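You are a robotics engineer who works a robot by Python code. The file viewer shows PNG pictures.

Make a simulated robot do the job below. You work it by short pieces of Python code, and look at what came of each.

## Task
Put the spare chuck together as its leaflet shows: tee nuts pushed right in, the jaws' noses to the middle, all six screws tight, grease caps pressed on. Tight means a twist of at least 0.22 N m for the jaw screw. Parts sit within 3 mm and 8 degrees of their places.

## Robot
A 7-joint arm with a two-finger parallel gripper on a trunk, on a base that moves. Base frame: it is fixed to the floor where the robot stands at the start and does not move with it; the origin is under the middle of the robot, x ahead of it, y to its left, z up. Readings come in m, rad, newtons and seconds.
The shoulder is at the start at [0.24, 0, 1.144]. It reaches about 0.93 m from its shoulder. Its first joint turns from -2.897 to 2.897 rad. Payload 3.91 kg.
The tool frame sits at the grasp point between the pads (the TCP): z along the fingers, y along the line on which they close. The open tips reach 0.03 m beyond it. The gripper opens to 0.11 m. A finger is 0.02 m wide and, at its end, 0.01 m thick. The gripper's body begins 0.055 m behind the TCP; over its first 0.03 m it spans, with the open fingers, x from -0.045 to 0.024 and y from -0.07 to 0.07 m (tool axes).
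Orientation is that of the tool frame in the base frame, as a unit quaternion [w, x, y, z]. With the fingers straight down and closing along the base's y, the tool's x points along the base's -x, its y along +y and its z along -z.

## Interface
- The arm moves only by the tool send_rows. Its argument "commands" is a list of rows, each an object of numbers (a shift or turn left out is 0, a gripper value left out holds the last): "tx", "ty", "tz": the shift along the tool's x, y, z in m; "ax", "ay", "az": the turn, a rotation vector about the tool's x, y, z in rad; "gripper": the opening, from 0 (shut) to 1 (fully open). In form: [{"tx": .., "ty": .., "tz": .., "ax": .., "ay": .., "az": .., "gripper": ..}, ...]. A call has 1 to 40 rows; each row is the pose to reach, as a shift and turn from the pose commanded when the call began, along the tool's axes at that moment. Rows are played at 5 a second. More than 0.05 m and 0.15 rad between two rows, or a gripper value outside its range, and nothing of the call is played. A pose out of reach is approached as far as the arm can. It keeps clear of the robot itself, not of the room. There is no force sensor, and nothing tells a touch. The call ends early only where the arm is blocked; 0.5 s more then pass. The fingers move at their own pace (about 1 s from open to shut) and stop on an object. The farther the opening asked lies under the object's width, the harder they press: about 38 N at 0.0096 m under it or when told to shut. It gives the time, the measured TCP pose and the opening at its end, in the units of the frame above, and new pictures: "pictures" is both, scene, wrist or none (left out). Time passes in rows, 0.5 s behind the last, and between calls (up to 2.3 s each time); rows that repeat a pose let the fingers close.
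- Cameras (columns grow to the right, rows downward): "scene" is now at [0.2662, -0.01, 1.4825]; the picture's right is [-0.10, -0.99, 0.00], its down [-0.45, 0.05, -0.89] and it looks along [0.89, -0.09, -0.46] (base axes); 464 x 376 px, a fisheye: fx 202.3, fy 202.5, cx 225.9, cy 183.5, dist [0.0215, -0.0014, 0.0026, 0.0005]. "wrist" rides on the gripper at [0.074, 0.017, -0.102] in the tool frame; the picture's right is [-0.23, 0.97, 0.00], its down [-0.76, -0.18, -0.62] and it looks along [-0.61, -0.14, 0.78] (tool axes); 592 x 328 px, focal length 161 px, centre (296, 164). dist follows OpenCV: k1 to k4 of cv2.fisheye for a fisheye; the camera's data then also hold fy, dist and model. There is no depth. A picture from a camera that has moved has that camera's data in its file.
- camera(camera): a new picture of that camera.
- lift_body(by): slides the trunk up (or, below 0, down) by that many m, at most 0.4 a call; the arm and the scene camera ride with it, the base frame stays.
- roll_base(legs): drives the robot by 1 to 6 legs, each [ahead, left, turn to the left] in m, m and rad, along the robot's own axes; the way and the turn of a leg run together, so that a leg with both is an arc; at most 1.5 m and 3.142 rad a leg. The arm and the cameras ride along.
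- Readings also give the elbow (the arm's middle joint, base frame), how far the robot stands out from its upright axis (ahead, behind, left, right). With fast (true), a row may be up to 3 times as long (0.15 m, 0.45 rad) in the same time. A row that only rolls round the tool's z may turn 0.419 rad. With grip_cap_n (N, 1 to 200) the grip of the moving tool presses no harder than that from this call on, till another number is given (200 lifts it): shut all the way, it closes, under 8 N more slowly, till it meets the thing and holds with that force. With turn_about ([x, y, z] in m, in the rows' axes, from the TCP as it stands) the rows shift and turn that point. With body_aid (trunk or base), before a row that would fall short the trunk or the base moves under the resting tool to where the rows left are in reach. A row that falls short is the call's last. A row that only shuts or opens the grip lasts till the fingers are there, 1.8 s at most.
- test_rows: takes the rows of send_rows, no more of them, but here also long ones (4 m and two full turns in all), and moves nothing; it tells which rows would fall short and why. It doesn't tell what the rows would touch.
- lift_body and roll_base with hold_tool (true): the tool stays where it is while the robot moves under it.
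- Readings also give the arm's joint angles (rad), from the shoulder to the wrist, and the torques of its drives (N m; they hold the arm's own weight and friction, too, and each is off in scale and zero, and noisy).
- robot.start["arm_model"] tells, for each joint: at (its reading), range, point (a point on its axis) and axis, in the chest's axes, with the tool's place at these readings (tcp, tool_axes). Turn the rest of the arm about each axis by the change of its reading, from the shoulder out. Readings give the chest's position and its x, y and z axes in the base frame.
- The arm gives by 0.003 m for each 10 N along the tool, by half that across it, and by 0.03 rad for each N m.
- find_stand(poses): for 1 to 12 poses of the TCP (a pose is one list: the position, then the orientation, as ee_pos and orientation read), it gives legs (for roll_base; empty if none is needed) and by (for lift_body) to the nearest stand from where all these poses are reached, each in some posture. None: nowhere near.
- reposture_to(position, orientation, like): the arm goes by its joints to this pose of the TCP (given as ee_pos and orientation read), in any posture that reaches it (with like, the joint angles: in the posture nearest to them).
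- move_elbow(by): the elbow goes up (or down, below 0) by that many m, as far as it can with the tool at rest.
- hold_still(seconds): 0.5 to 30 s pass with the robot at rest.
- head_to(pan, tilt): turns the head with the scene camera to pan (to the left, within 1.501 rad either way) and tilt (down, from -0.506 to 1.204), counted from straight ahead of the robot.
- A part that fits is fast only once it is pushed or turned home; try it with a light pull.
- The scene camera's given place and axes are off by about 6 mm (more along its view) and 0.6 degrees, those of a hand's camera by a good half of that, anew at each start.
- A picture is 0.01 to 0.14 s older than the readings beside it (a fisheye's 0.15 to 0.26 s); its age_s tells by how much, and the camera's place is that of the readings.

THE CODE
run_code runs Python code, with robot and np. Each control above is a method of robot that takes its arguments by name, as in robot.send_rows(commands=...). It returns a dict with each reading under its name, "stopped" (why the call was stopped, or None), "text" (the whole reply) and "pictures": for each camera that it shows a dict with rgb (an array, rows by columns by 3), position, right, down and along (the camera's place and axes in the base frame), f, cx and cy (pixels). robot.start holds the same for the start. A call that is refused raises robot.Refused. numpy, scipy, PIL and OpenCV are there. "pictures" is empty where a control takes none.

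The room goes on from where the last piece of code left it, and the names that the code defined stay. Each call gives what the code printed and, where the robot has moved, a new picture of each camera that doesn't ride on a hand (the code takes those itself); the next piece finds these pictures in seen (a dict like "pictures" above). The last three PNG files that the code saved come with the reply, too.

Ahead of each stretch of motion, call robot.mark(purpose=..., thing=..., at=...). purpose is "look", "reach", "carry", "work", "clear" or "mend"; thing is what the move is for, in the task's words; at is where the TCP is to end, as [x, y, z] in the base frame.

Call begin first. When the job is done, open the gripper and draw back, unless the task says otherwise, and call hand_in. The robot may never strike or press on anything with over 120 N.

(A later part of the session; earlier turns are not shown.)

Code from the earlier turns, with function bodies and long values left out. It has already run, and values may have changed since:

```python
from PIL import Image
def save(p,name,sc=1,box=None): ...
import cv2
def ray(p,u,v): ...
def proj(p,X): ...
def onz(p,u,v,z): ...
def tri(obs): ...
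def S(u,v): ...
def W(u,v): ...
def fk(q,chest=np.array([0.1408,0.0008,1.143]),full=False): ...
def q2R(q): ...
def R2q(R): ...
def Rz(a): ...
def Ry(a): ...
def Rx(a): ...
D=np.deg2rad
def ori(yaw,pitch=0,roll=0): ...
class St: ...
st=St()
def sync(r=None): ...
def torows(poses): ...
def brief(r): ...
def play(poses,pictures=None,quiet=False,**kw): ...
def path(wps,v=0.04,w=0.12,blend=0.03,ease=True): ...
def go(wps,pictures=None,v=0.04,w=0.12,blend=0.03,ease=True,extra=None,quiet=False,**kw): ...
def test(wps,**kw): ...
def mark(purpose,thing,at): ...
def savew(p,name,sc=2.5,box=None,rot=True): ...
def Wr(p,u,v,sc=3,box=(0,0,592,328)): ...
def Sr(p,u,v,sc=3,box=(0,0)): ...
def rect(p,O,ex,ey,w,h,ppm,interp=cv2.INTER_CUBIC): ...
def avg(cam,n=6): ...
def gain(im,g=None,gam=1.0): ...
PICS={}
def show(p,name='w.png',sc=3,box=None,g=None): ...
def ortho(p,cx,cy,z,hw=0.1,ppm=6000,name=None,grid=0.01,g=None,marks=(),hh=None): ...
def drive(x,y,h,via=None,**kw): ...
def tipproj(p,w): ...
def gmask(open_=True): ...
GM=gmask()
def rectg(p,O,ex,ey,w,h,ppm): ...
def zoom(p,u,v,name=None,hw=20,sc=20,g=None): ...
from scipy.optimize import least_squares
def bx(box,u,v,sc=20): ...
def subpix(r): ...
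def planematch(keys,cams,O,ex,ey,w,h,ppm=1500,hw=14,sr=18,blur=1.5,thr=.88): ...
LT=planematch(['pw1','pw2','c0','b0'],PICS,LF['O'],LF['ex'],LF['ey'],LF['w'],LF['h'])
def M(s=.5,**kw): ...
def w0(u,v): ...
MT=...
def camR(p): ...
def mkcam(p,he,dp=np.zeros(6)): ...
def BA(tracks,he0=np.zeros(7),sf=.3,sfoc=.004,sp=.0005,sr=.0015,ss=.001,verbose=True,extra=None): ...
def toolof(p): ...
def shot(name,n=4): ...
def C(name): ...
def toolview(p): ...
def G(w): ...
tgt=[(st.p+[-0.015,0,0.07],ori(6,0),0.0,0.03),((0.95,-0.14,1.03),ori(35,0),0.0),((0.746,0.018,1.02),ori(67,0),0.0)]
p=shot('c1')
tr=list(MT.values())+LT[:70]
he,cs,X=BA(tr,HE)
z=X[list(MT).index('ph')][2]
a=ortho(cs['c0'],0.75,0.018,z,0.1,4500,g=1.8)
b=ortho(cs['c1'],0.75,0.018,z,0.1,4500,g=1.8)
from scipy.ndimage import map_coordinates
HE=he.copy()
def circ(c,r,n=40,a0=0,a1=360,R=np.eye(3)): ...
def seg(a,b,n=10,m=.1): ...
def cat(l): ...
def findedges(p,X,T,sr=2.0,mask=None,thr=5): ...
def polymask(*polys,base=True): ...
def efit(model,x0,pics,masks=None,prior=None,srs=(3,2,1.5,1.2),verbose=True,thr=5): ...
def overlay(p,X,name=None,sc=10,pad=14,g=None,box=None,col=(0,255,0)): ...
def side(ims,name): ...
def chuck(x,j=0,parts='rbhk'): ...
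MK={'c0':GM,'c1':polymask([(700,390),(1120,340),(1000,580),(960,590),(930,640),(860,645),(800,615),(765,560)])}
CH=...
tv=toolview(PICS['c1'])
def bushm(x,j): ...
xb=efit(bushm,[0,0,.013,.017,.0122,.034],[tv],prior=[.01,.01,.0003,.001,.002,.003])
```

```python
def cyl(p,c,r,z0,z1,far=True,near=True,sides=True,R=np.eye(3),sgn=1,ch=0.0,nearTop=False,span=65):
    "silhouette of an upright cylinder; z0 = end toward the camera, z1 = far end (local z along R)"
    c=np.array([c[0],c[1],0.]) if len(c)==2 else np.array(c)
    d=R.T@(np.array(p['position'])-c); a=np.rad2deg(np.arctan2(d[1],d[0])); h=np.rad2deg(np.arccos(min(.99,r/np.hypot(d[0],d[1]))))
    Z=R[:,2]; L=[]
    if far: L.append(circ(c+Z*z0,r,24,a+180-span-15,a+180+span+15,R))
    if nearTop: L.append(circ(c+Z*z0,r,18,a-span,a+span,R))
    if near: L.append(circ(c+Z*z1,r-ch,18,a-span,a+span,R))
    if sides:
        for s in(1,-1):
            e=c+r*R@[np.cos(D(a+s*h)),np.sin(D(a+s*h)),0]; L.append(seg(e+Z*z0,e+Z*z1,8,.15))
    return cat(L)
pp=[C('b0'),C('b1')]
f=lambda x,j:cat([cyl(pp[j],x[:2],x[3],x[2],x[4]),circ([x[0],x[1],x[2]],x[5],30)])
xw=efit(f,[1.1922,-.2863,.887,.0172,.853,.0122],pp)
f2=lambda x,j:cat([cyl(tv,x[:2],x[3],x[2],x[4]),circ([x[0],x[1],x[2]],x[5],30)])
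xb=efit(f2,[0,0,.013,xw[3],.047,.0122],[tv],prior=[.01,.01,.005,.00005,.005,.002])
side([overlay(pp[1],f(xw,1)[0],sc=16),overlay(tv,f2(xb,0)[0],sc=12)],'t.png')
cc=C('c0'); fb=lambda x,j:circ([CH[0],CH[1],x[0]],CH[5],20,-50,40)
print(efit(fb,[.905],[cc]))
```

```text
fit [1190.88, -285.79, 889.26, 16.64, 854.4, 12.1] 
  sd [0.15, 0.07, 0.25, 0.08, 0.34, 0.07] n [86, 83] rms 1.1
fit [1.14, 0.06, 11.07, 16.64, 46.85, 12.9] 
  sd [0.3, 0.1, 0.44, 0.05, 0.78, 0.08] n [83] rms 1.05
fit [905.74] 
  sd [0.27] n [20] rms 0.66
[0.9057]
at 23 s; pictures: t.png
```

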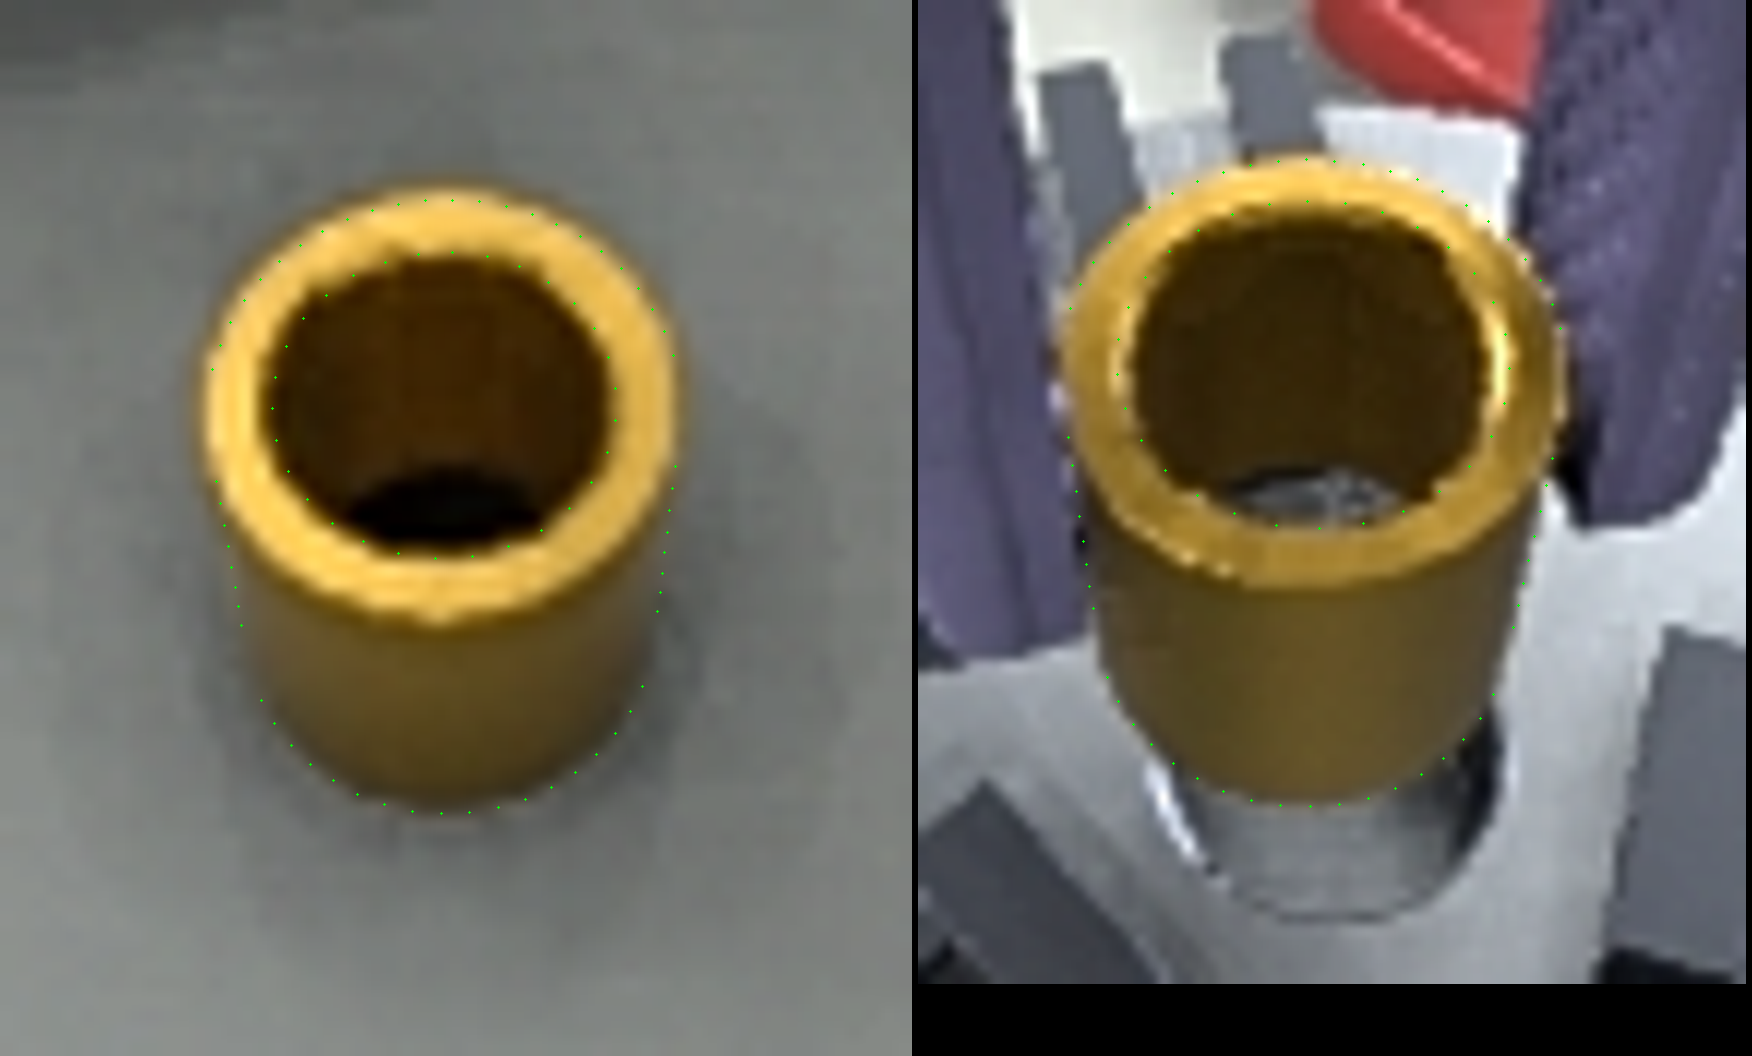

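```python
CC=np.array([CH[0],CH[1],CH[2]]); YW=np.rad2deg(CH[3])
def errs(p): 
    "measured minus commanded: position, rotation matrix"
    return p['tcp']-p['cmd'][0],p['R']@p['cmd'][1].T
def cmdfor(X,loc,R,ref=None,rot=True):
    "commanded pose that brings tool point loc to X with true orientation R"
    P=np.array(X,float)-R@np.array(loc,float)
    if ref is None: return P,R
    e,dR=errs(ref); return P-e,(dR.T@R if rot else R)
def relchuck(p,mask=None,parts='rhk',x0=None):
    x=efit(lambda x,j:chuck(np.r_[x,CH[4:8],CH[8]+x[2]-CH[2],CH[9:]],0,parts),CH[:4] if x0 is None else x0,[p],[mask],srs=(2,1.5,1.2),verbose=False)
    print('chuck seen minus model mm',np.round((x[:3]-CH[:3])*1e3,2),'deg',np.round(np.rad2deg(x[3]-CH[3]),2)); return x
loc=np.array([0.001,0.0001,0.047]); R=ori(67,0)
P,Rc=cmdfor(CC+[0,0,.004],loc,R,PICS['c1'])
r=go([(P,Rc,0.0)],v=0.02)
p=shot('c2'); x=relchuck(p,MK['c1'])
print('bush minus bore mm',(p['tcp']+p['R']@loc-x[:3])*1e3)
overlay(p,chuck(CH)[0],'o.png',sc=6);
```

```text
t 23.5 pos [0.7507 0.0185 0.9818] err mm [-1.6 -1.7 -1.2] rot err deg [-0.29  0.04  0.25] grip 0.0333 stopped None
   q [0.457, 1.559, -1.485, 2.293, 1.62, -1.646, 0.791] tau [0.52, 9.52, 10.19, -0.31, 0.0, 0.09, -0.02] elbow [0.8542, -0.3263, 1.1586]
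c2 tcp(cam) [0.7509 0.0194 0.9829] minus cmd mm [-1.4 -0.8 -0.2] deg [-0.32  0.06  0.13]
chuck seen minus model mm [ 0.99 -0.66 -0.06] deg -0.06
bush minus bore mm [-0.6779  0.1531  4.1544]
at 23 s; pictures: scene, o.png
```

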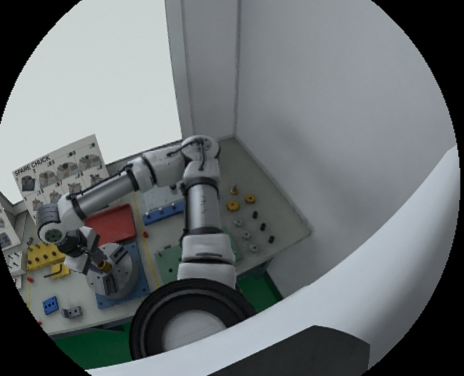

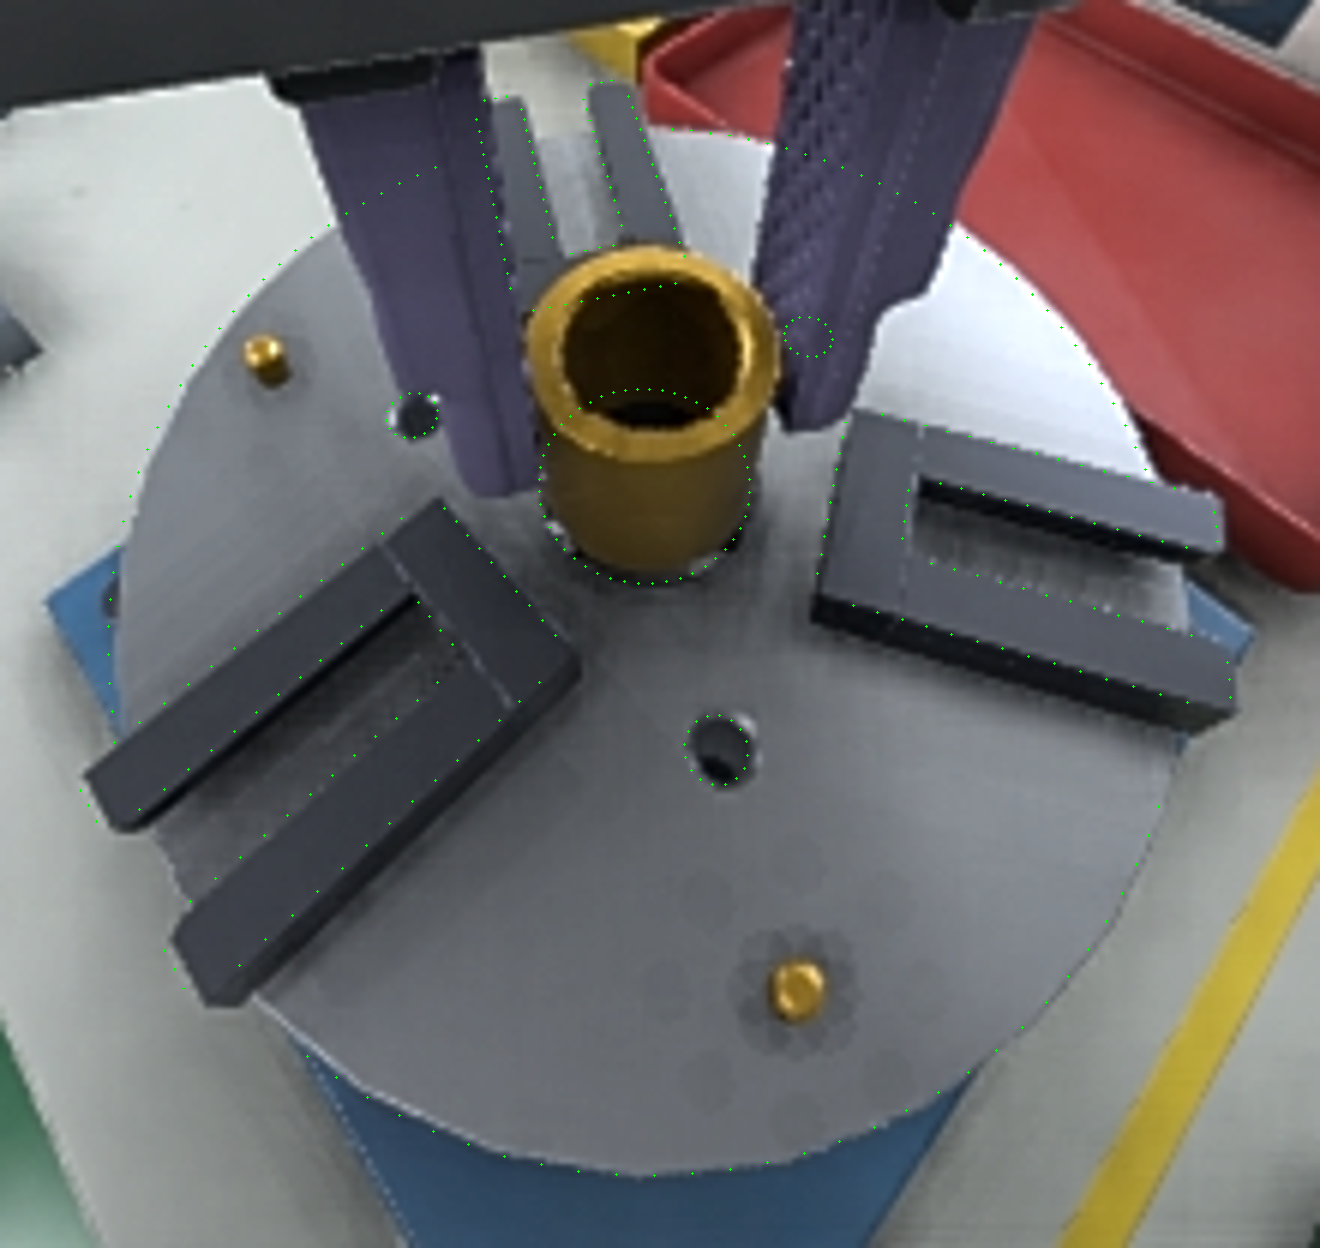

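```python
def refit(p,mask=None,parts='rhk'):
    "true tool pose from the chuck seen in the picture"
    x=relchuck(p,mask,parts)
    dR=Rz(CH[3]-x[3]); q=dict(p)
    q['tcp']=CC+dR@(p['tcp']-x[:3]); q['R']=dR@p['R']; q['position']=CC+dR@(p['position']-x[:3])
    for k in('right','down','along'): q[k]=dR@p[k]
    print('   true tcp',q['tcp'],'minus cmd mm',np.round((q['tcp']-q['cmd'][0])*1e3,2)); return q
P=st.p+[0.0006,-0.0001,0]
r=play([(P+[0,0,-.002],st.R,0.),(P+[0,0,-.005],st.R,0.),(P+[0,0,-.008],st.R,0.),(P+[0,0,-.010],st.R,0.)])
p=refit(shot('c3'),MK['c1'])
tv=toolview(p); xb2=efit(f2,xb,[tv],prior=[.01,.01,.005,.00005,.005,.002])
overlay(p,chuck(CH)[0],'o.png',sc=5);
```

```text
t 24.6 pos [0.7514 0.0184 0.9734] err mm [-1.5 -1.7  0.4] rot err deg [-0.33 -0.12  0.25] grip 0.0333 stopped None
   q [0.459, 1.546, -1.51, 2.293, 1.593, -1.635, 0.785] tau [0.33, 9.07, 9.87, -0.5, 0.03, 0.04, -0.06] elbow [0.8523, -0.3262, 1.1579]
c3 tcp(cam) [0.7513 0.0192 0.9731] minus cmd mm [-1.6 -0.9  0.1] deg [-0.36 -0.02  0.21]
chuck seen minus model mm [ 0.37 -0.88 -0.  ] deg 0.0
   true tcp [0.7509 0.0201 0.9731] minus cmd mm [-2.02 -0.06  0.06]
fit [1.01, 0.0, 11.02, 16.65, 45.47, 12.57] 
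  sd [0.31, 0.1, 0.45, 0.05, 0.82, 0.08] n [84] rms 1.18
at 25 s; pictures: scene, o.png
```

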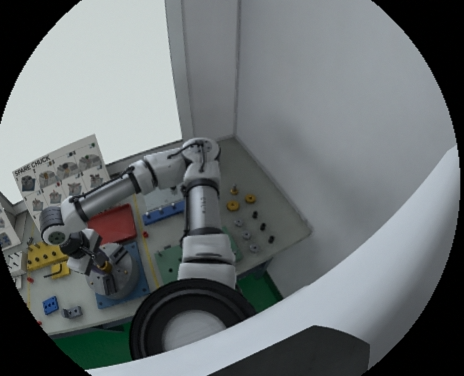

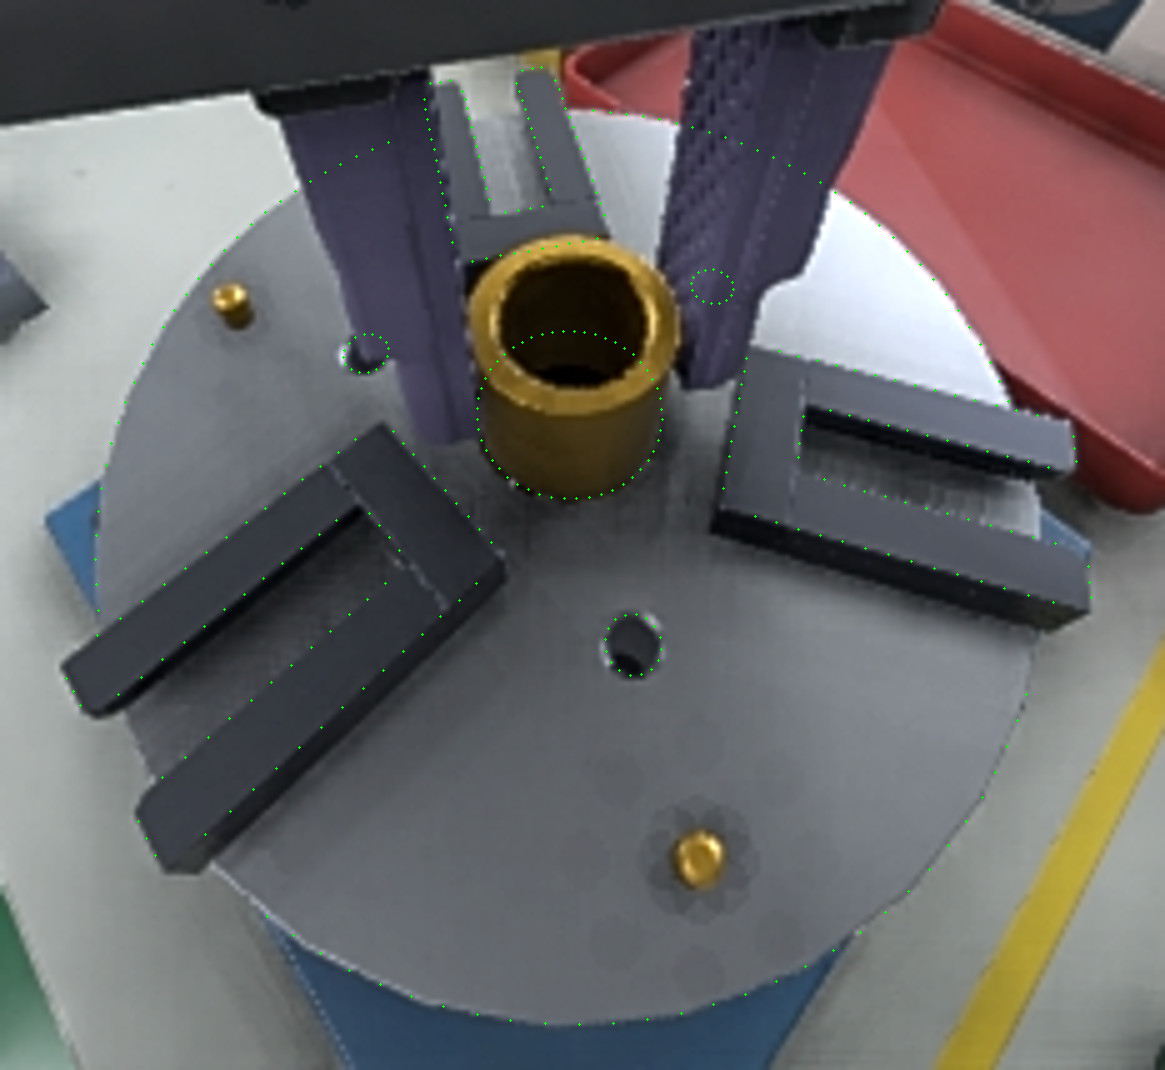

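```python
mark('clear','bush',st.p+[0,0,.003])
r=play([(st.p,st.R,G(.039)),(st.p+[0,0,.003],st.R,G(.039))])
p=refit(shot('c4'),MK['c1'])
f3=lambda x,j:cat([cyl(p,x[:2],.0167,x[2],CC[2],near=False,sides=False,nearTop=True),circ(x[:3],.0125,30)])
x=efit(f3,[CC[0],CC[1],.9417],[p])
overlay(p,f3(x,0)[0],'o.png',sc=8,pad=50);
```

```text
t 25.7 pos [0.7519 0.0181 0.9757] err mm [-1.  -2.  -0.3] rot err deg [-0.33 -0.12  0.25] grip 0.0392 stopped None
   q [0.459, 1.548, -1.503, 2.293, 1.599, -1.639, 0.785] tau [0.02, 9.26, 9.67, -0.55, 0.15, -0.08, -0.02] elbow [0.8553, -0.3255, 1.1568]
c4 tcp(cam) [0.7512 0.0199 0.9764] minus cmd mm [-1.7 -0.2  0.4] deg [-0.21 -0.01  0.15]
chuck seen minus model mm [ 0.19 -0.06  0.61] deg -0.06
   true tcp [0.751  0.02   0.9758] minus cmd mm [-1.88 -0.15 -0.2 ]
fit [750.1, 19.17, 941.26] 
  sd [0.12, 0.15, 0.34] n [69] rms 1.16
at 26 s; pictures: scene, o.png
```

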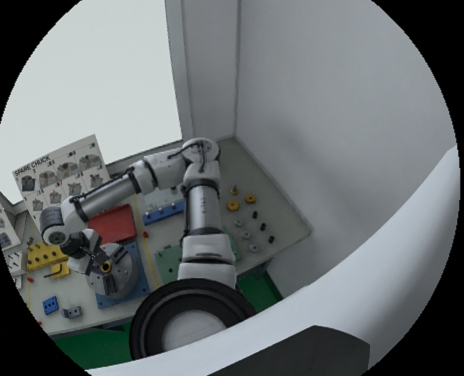

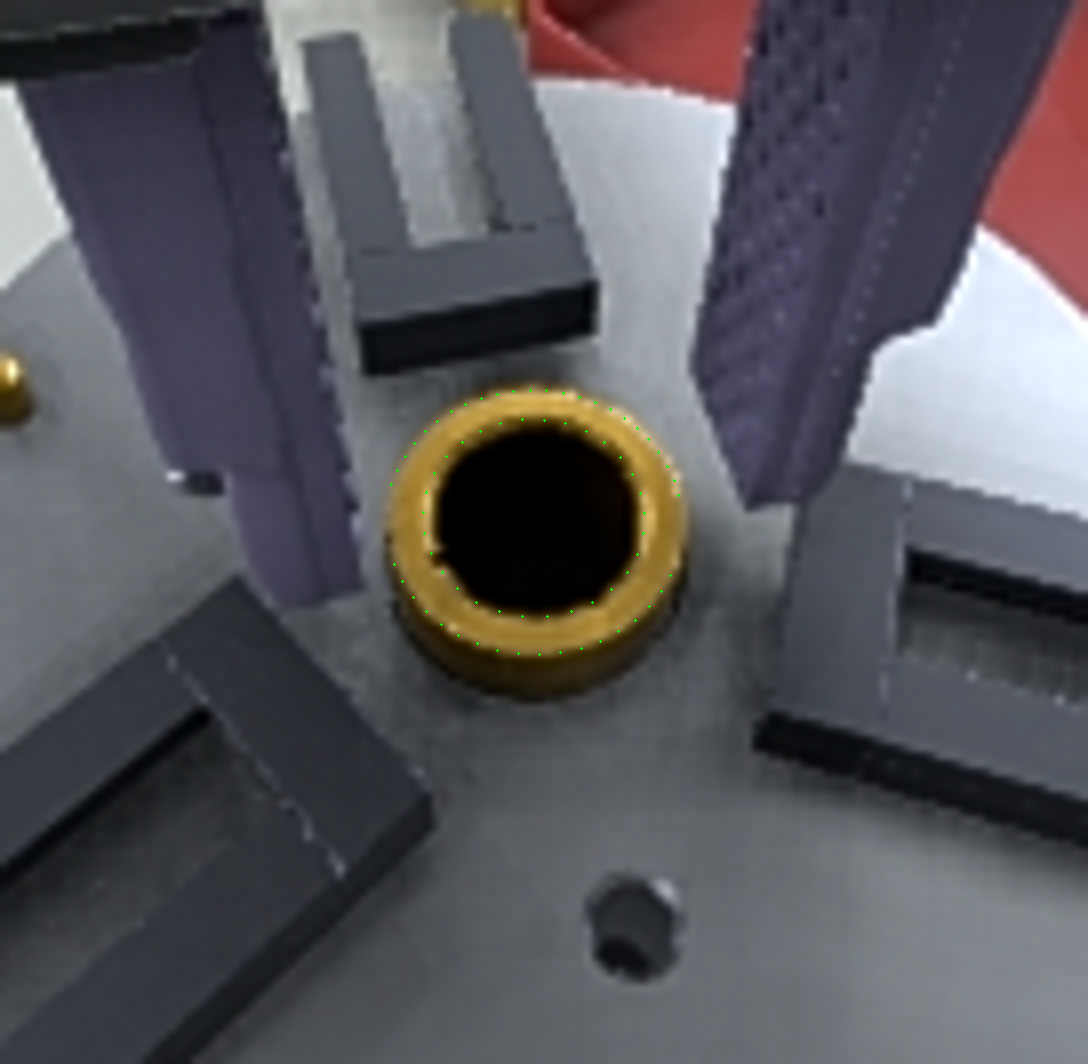

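```python
c0=C('c0');w1=C('pw1')
print('ring',tri([Wr(c0,427,503),Wr(w1,772,968)]))
print('plug',onz(*Wr(w1,904,915),0.895))
for a in [(472,560),(376,585),(271,614),(156,645),(28,683)]: print('screw',onz(*Wr(c0,*a),0.887))
for a in [(283,512),(177,537),(63,562)]: print('pin',onz(*Wr(c0,*a),0.90))
tgt=[(st.p+[0.005,0.005,0.05],ori(66,0),G(.05),0.03),((0.915,0.262,0.975),ori(52,0),G(.065))]
test(tgt)
mark('reach','ring',(0.925,0.275,0.91))
r=go(tgt,blend=0.04)
p=shot('r0'); show(p)
```

```text
ring (array([0.9328, 0.29  , 0.8806]), [0.0011716722023464316, 0.0011716722023467332])
plug [0.9312 0.2225 0.895 ]
screw [0.8755 0.2434 0.887 ]
screw [0.8696 0.2911 0.887 ]
screw [0.8625 0.3389 0.887 ]
screw [0.8558 0.3872 0.887 ]
screw [0.847 0.435 0.887]
pin [0.9261 0.3524 0.9   ]
pin [0.9189 0.4017 0.9   ]
pin [0.9132 0.4515 0.9   ]
every row is in reach
t 28.8 pos [0.9127 0.2596 0.9756] err mm [-2.3 -2.4  0.6] rot err deg [ 0.1  -0.21 -0.05] grip 0.065 stopped None
   q [-0.206, 1.553, -1.511, 1.119, 1.525, -1.616, 0.538] tau [-0.22, 14.82, 9.99, -0.26, 0.17, -0.11, -0.08] elbow [0.8332, -0.092, 1.1664]
r0 tcp(cam) [0.9143 0.2616 0.9746] minus cmd mm [-0.7 -0.4 -0.4] deg [-0.04 -0.15 -0.03]
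at 29 s; pictures: scene, w.png
```

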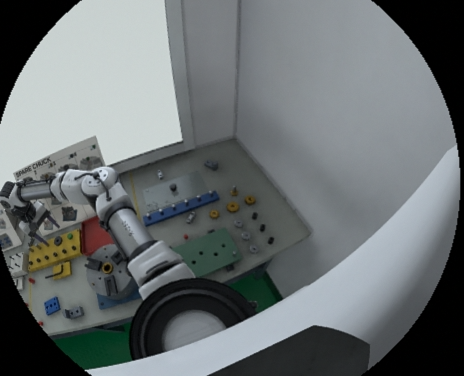

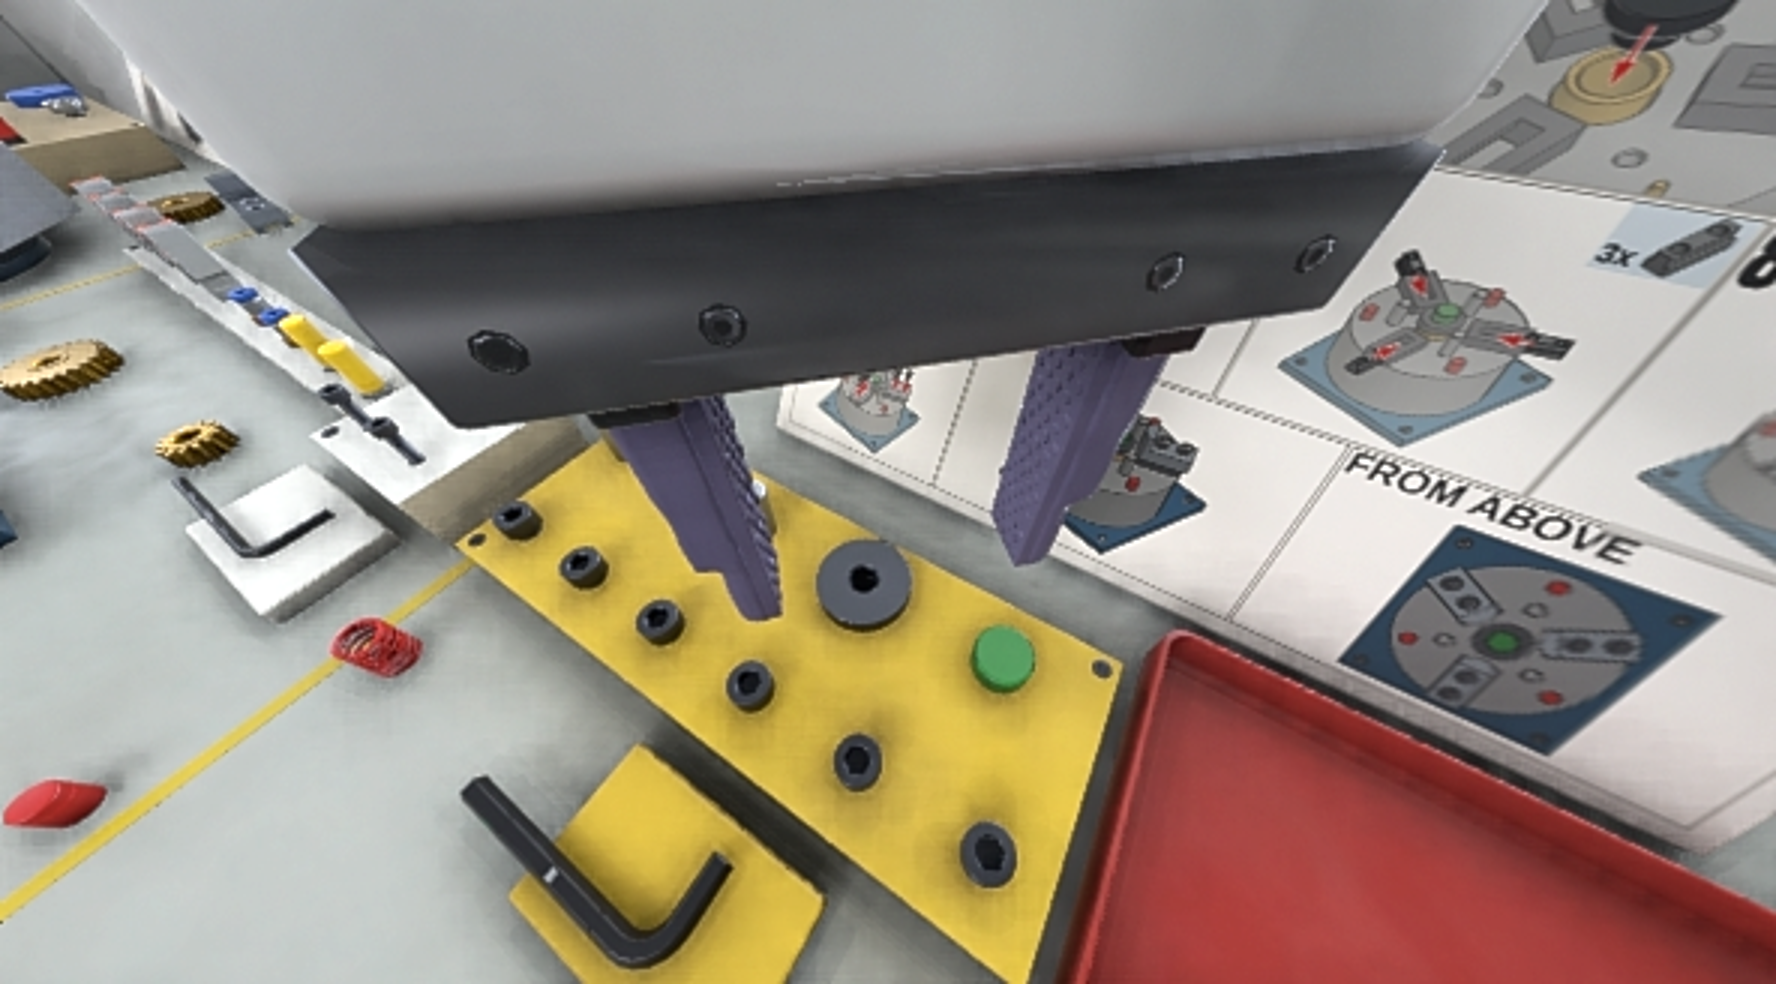

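```python
r0=C('r0')
print('ring',tri([Wr(c0,427,506),Wr(w1,772,970),Wr(r0,865,579)]))
print('plug',tri([Wr(w1,904,920),Wr(r0,1003,653)]))
print('rackscrew',tri([Wr(w1,961,885),Wr(r0,1101,669),Wr(C('b0'),45,908)]))
SCR=[]
for a,b in [((471,561),(857,759)),((374,586),(750,681)),((269,614),(658,616)),((154,646),(582,562)),((24,683),(513,515))]:
    t=tri([Wr(c0,*a),Wr(r0,*b)]); print('screw',t); SCR.append(t[0])
print('key end',tri([Wr(c0,428,663),Wr(r0,722,856)]),tri([Wr(c0,185,793),Wr(r0,473,786)]))
print('keyblock',tri([Wr(c0,505,632),Wr(r0,824,900)]),tri([Wr(c0,322,683),Wr(r0,638,745)]),tri([Wr(c0,288,791),Wr(r0,512,897)]))
pp=[r0,c0]
f=lambda x,j:cat([cyl(pp[j],x[:2],x[3],x[2],x[4],nearTop=True,sides=False),circ(x[:3],x[5],20)])
xr=efit(f,[.9285,.284,.887,.021,.879,.006],pp,[None,GM])
side([overlay(pp[j],f(xr,j)[0],sc=14,g=1.6) for j in (0,1)],'t.png')
ortho(r0,0.87,0.3,0.886,0.17,5000,'o.png',hh=0.11);
```

```text
ring (array([0.931 , 0.2896, 0.8805]), [0.0006016207012022798, 0.0005298784737521502, 0.00020713474643819585])
plug (array([0.9392, 0.2245, 0.8832]), [0.0010093559845343017, 0.0010093559845342891])
rackscrew (array([0.9612, 0.1911, 0.8735]), [0.0006812175846597205, 0.001521717586391244, 0.0010029194537602877])
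screw (array([0.8756, 0.2451, 0.8857]), [0.00044149405412081727, 0.00044149405412086346])
screw (array([0.8697, 0.2928, 0.8862]), [5.053960692232825e-05, 5.053960692213547e-05])
screw (array([0.8634, 0.3412, 0.886 ]), [2.1046809610857513e-06, 2.104680961006718e-06])
screw (array([0.8571, 0.3903, 0.8846]), [0.0006741037349784894, 0.0006741037349786101])
screw (array([0.8501, 0.4417, 0.8829]), [0.001019197113121731, 0.0010191971131220095])
key end (array([0.8268, 0.2651, 0.8648]), [0.00035891309512391285, 0.0003589130951241703]) (array([0.7834, 0.3509, 0.8669]), [0.0012041307367808304, 0.0012041307367808448])
keyblock (array([0.8395, 0.2309, 0.8606]), [0.0007505215672717991, 0.0007505215672721202]) (array([0.8281, 0.3175, 0.8637]), [0.0006301444634737723, 0.0006301444634738218]) (array([0.7757, 0.3114, 0.8608]), [0.0006378363930618857, 0.000637836393061798])
fit [929.95, 289.74, 881.17, 20.81, 873.28, 6.13] 
  sd [0.1, 0.1, 0.17, 0.06, 0.21, 0.09] n [79, 71] rms 0.92
at 29 s; pictures: t.png, o.png
```

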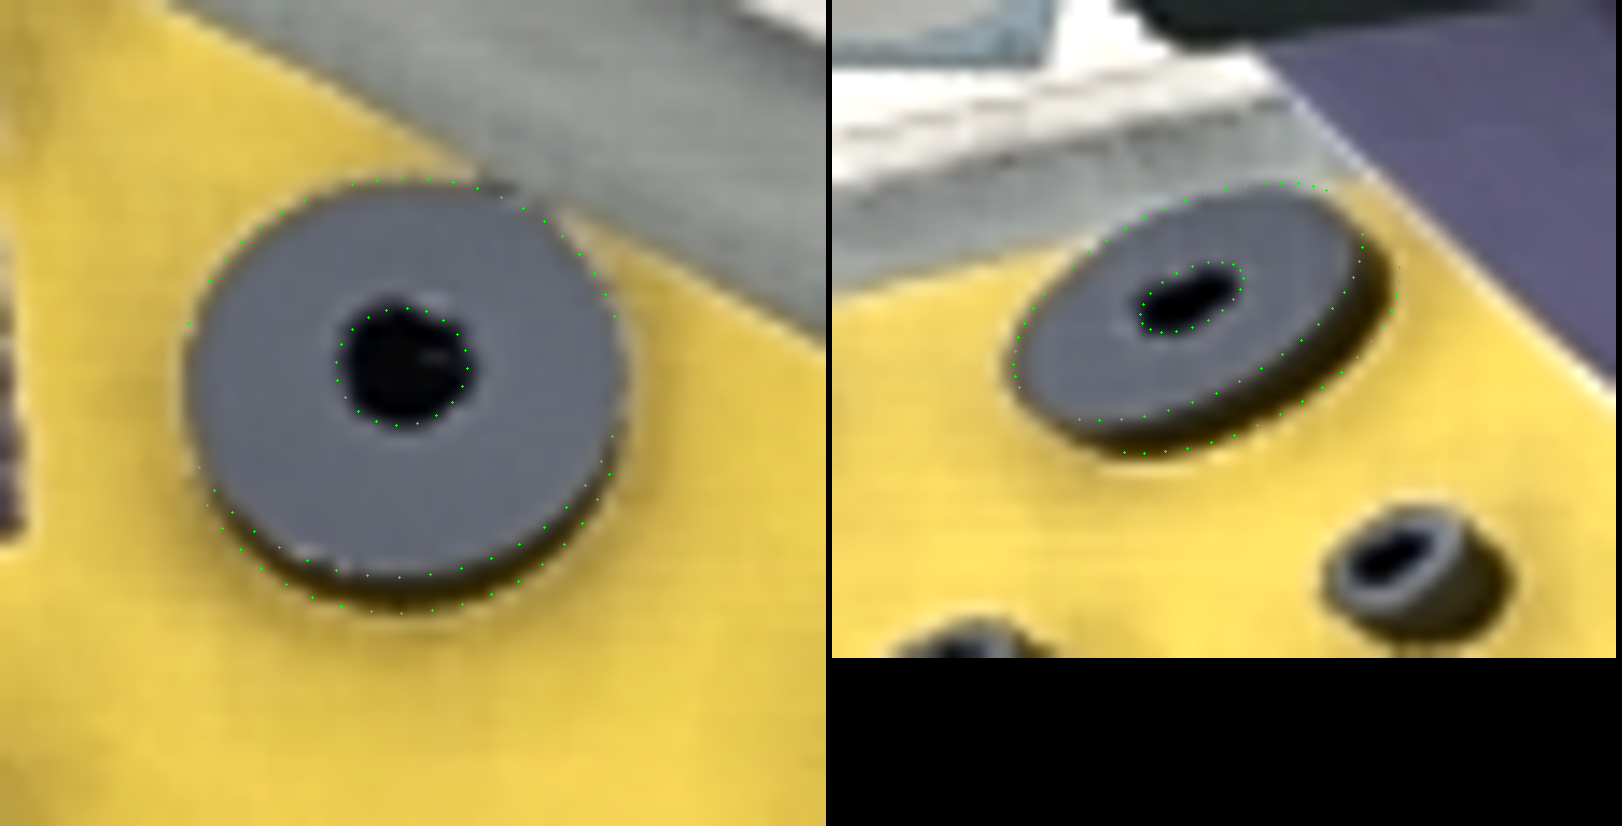

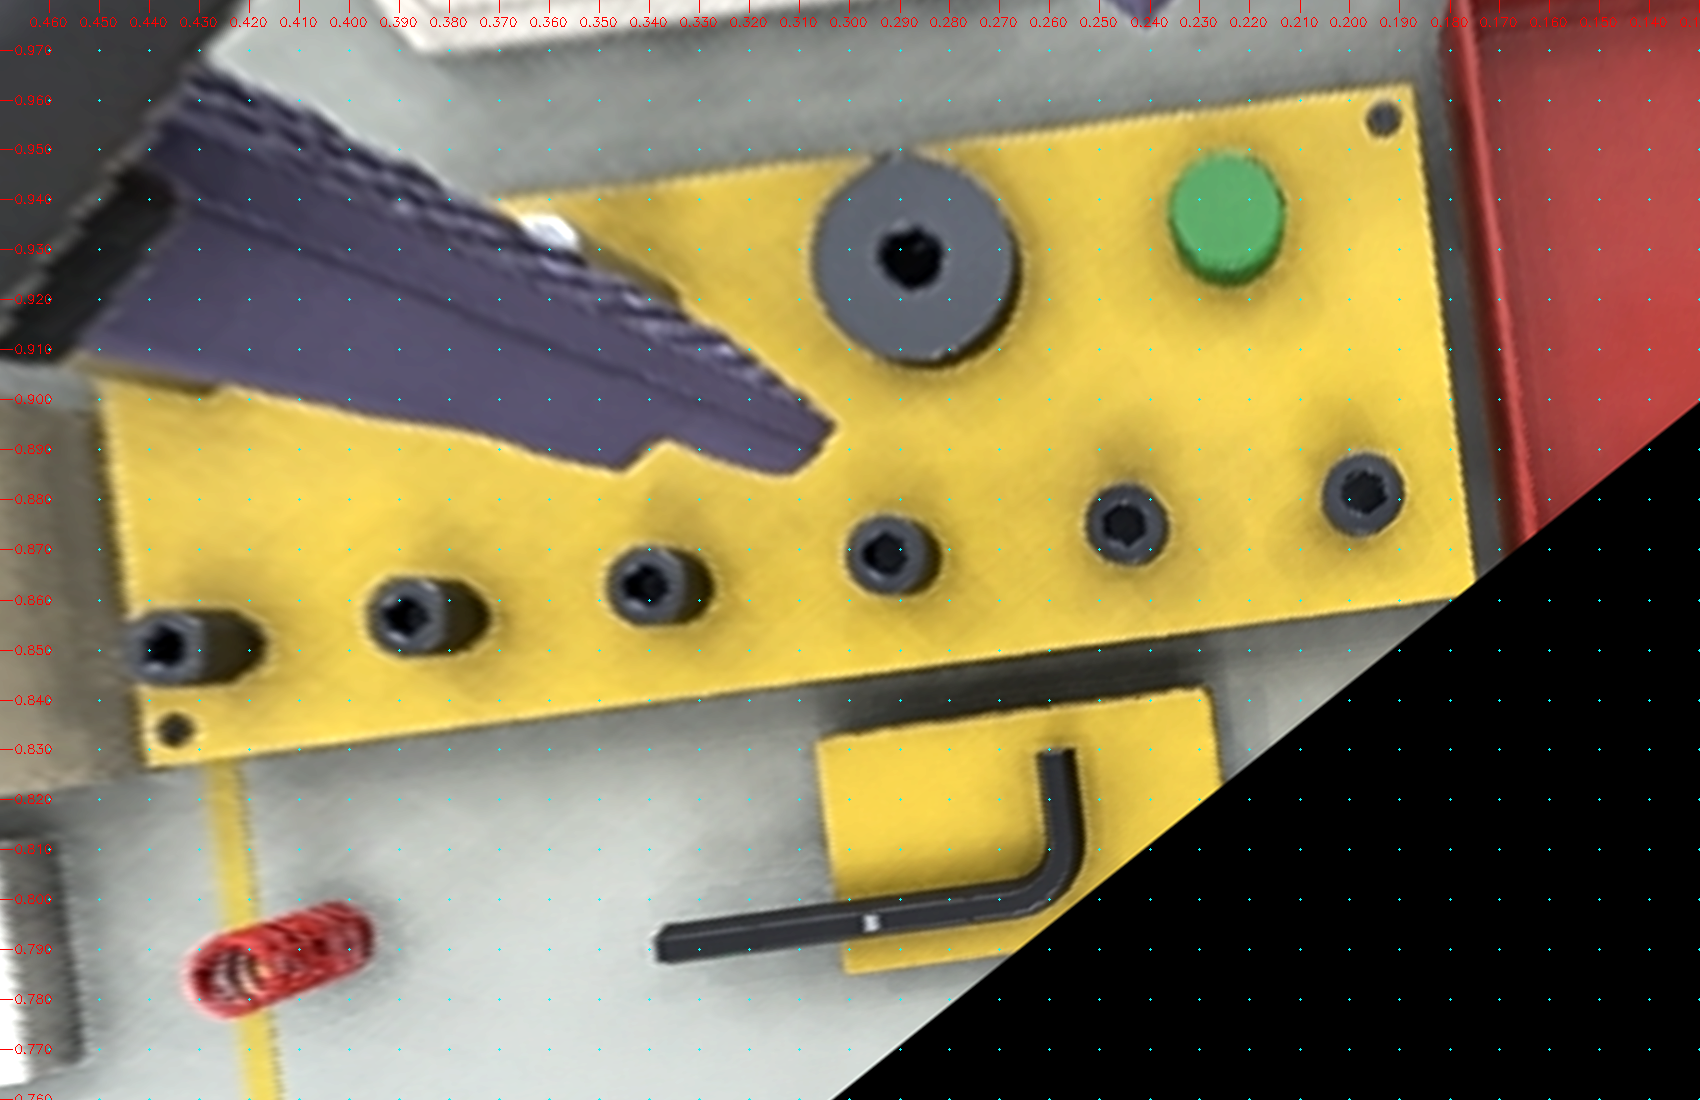

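```python
R=ori(52,0)
P,Rc=cmdfor([0.930,0.2897,0.9025],[0,0,0],R,PICS['r0'],rot=False); P+=[0.0005,0.0005,0]
mark('reach','ring',P)
r=go([(P+[0,0,0.025],Rc,G(.058)),(P,Rc,G(.055),0.015)],v=0.03,blend=0.012,extra=[(P,Rc,0.0)])
p=shot('r1'); show(p,box=(200,70,400,220),sc=7)
```

```text
t 32.1 pos [0.9302 0.2903 0.9059] err mm [-1.  -0.3  3. ] rot err deg [-0.05  0.1   0.05] grip 0.0408 stopped None
   q [-0.342, 1.456, -1.529, 0.853, 1.457, -1.531, 0.412] tau [-0.67, 12.97, 6.7, 1.06, 0.38, 0.14, -0.02] elbow [0.8067, -0.0513, 1.1287]
r1 tcp(cam) [0.9302 0.2904 0.9044] minus cmd mm [-1.  -0.2  1.6] deg [-0.18  0.1  -0.03]
at 32 s; pictures: scene, w.png
```

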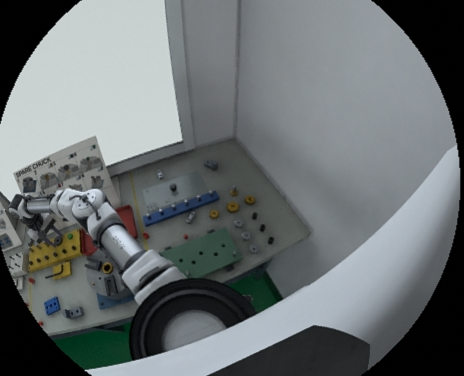

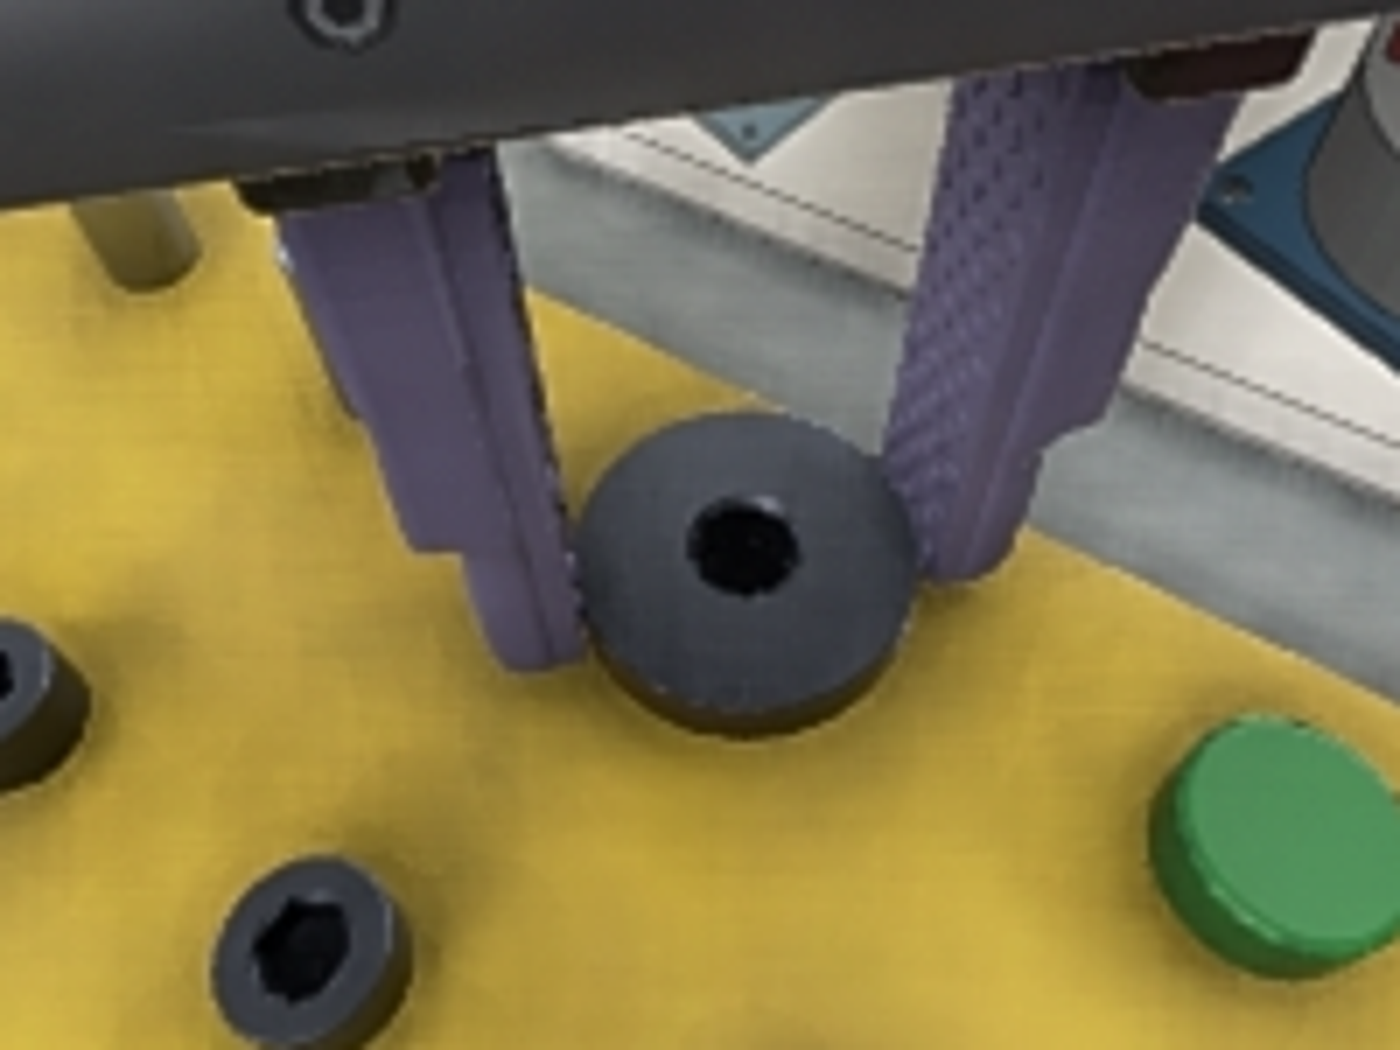

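```python
R=ori(67,0)
tgt=[(st.p+[0,0,0.04],st.R,0.0,0.02),(st.p+[-0.02,-0.03,0.12],ori(55,0),0.0),(CC+[0.002,0.0003,0.095],R,0.0),(CC+[0.002,0.0003,0.066],R,0.0,0.02)]
mark('carry','ring',CC+[0,0,0.045])
r=go(tgt,blend=0.04)
MK['ring']=polymask([(670,390),(1150,340),(1020,580),(980,630),(930,665),(860,665),(790,625),(745,560)])
p=refit(shot('c5'),MK['ring'])
tv=toolview(p)
fr=lambda x,j:cat([cyl(tv,x[:2],.0208,x[2],x[2]+.008,nearTop=True,sides=False,span=45),circ(x[:3],.0061,20)])
xr=efit(fr,[0,0,.023],[tv],prior=[.01,.01,.005])
side([overlay(p,chuck(CH)[0],sc=4),overlay(tv,fr(xr,0)[0],sc=11,pad=20)],'o.png')
sc_=avg('scene',4); u,v=proj(sc_,p['tcp'])[0].astype(int); save(sc_,'s.png',14,(u-30,v-25,u+30,v+35))
```

```text
t 35.6 pos [0.75   0.0187 0.9963] err mm [-2.1 -0.5 -1.5] rot err deg [ 0.  0. -0.] grip 0.0407 stopped None
   q [0.454, 1.541, -1.431, 2.292, 1.642, -1.696, 0.794] tau [0.73, 9.02, 9.76, -0.44, 0.02, 0.17, -0.09] elbow [0.8543, -0.3246, 1.1563]
c5 tcp(cam) [0.7507 0.0191 0.9964] minus cmd mm [-1.4 -0.1 -1.4] deg [-0.06  0.04  0.27]
chuck seen minus model mm [ 1.1  -0.38 -0.81] deg 0.17
   true tcp [0.7496 0.0195 0.9972] minus cmd mm [-2.5   0.33 -0.55]
fit [1.59, 0.35, 23.33] 
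  sd [0.11, 0.06, 0.21] n [76] rms 0.84
at 36 s; pictures: scene, o.png, s.png
```

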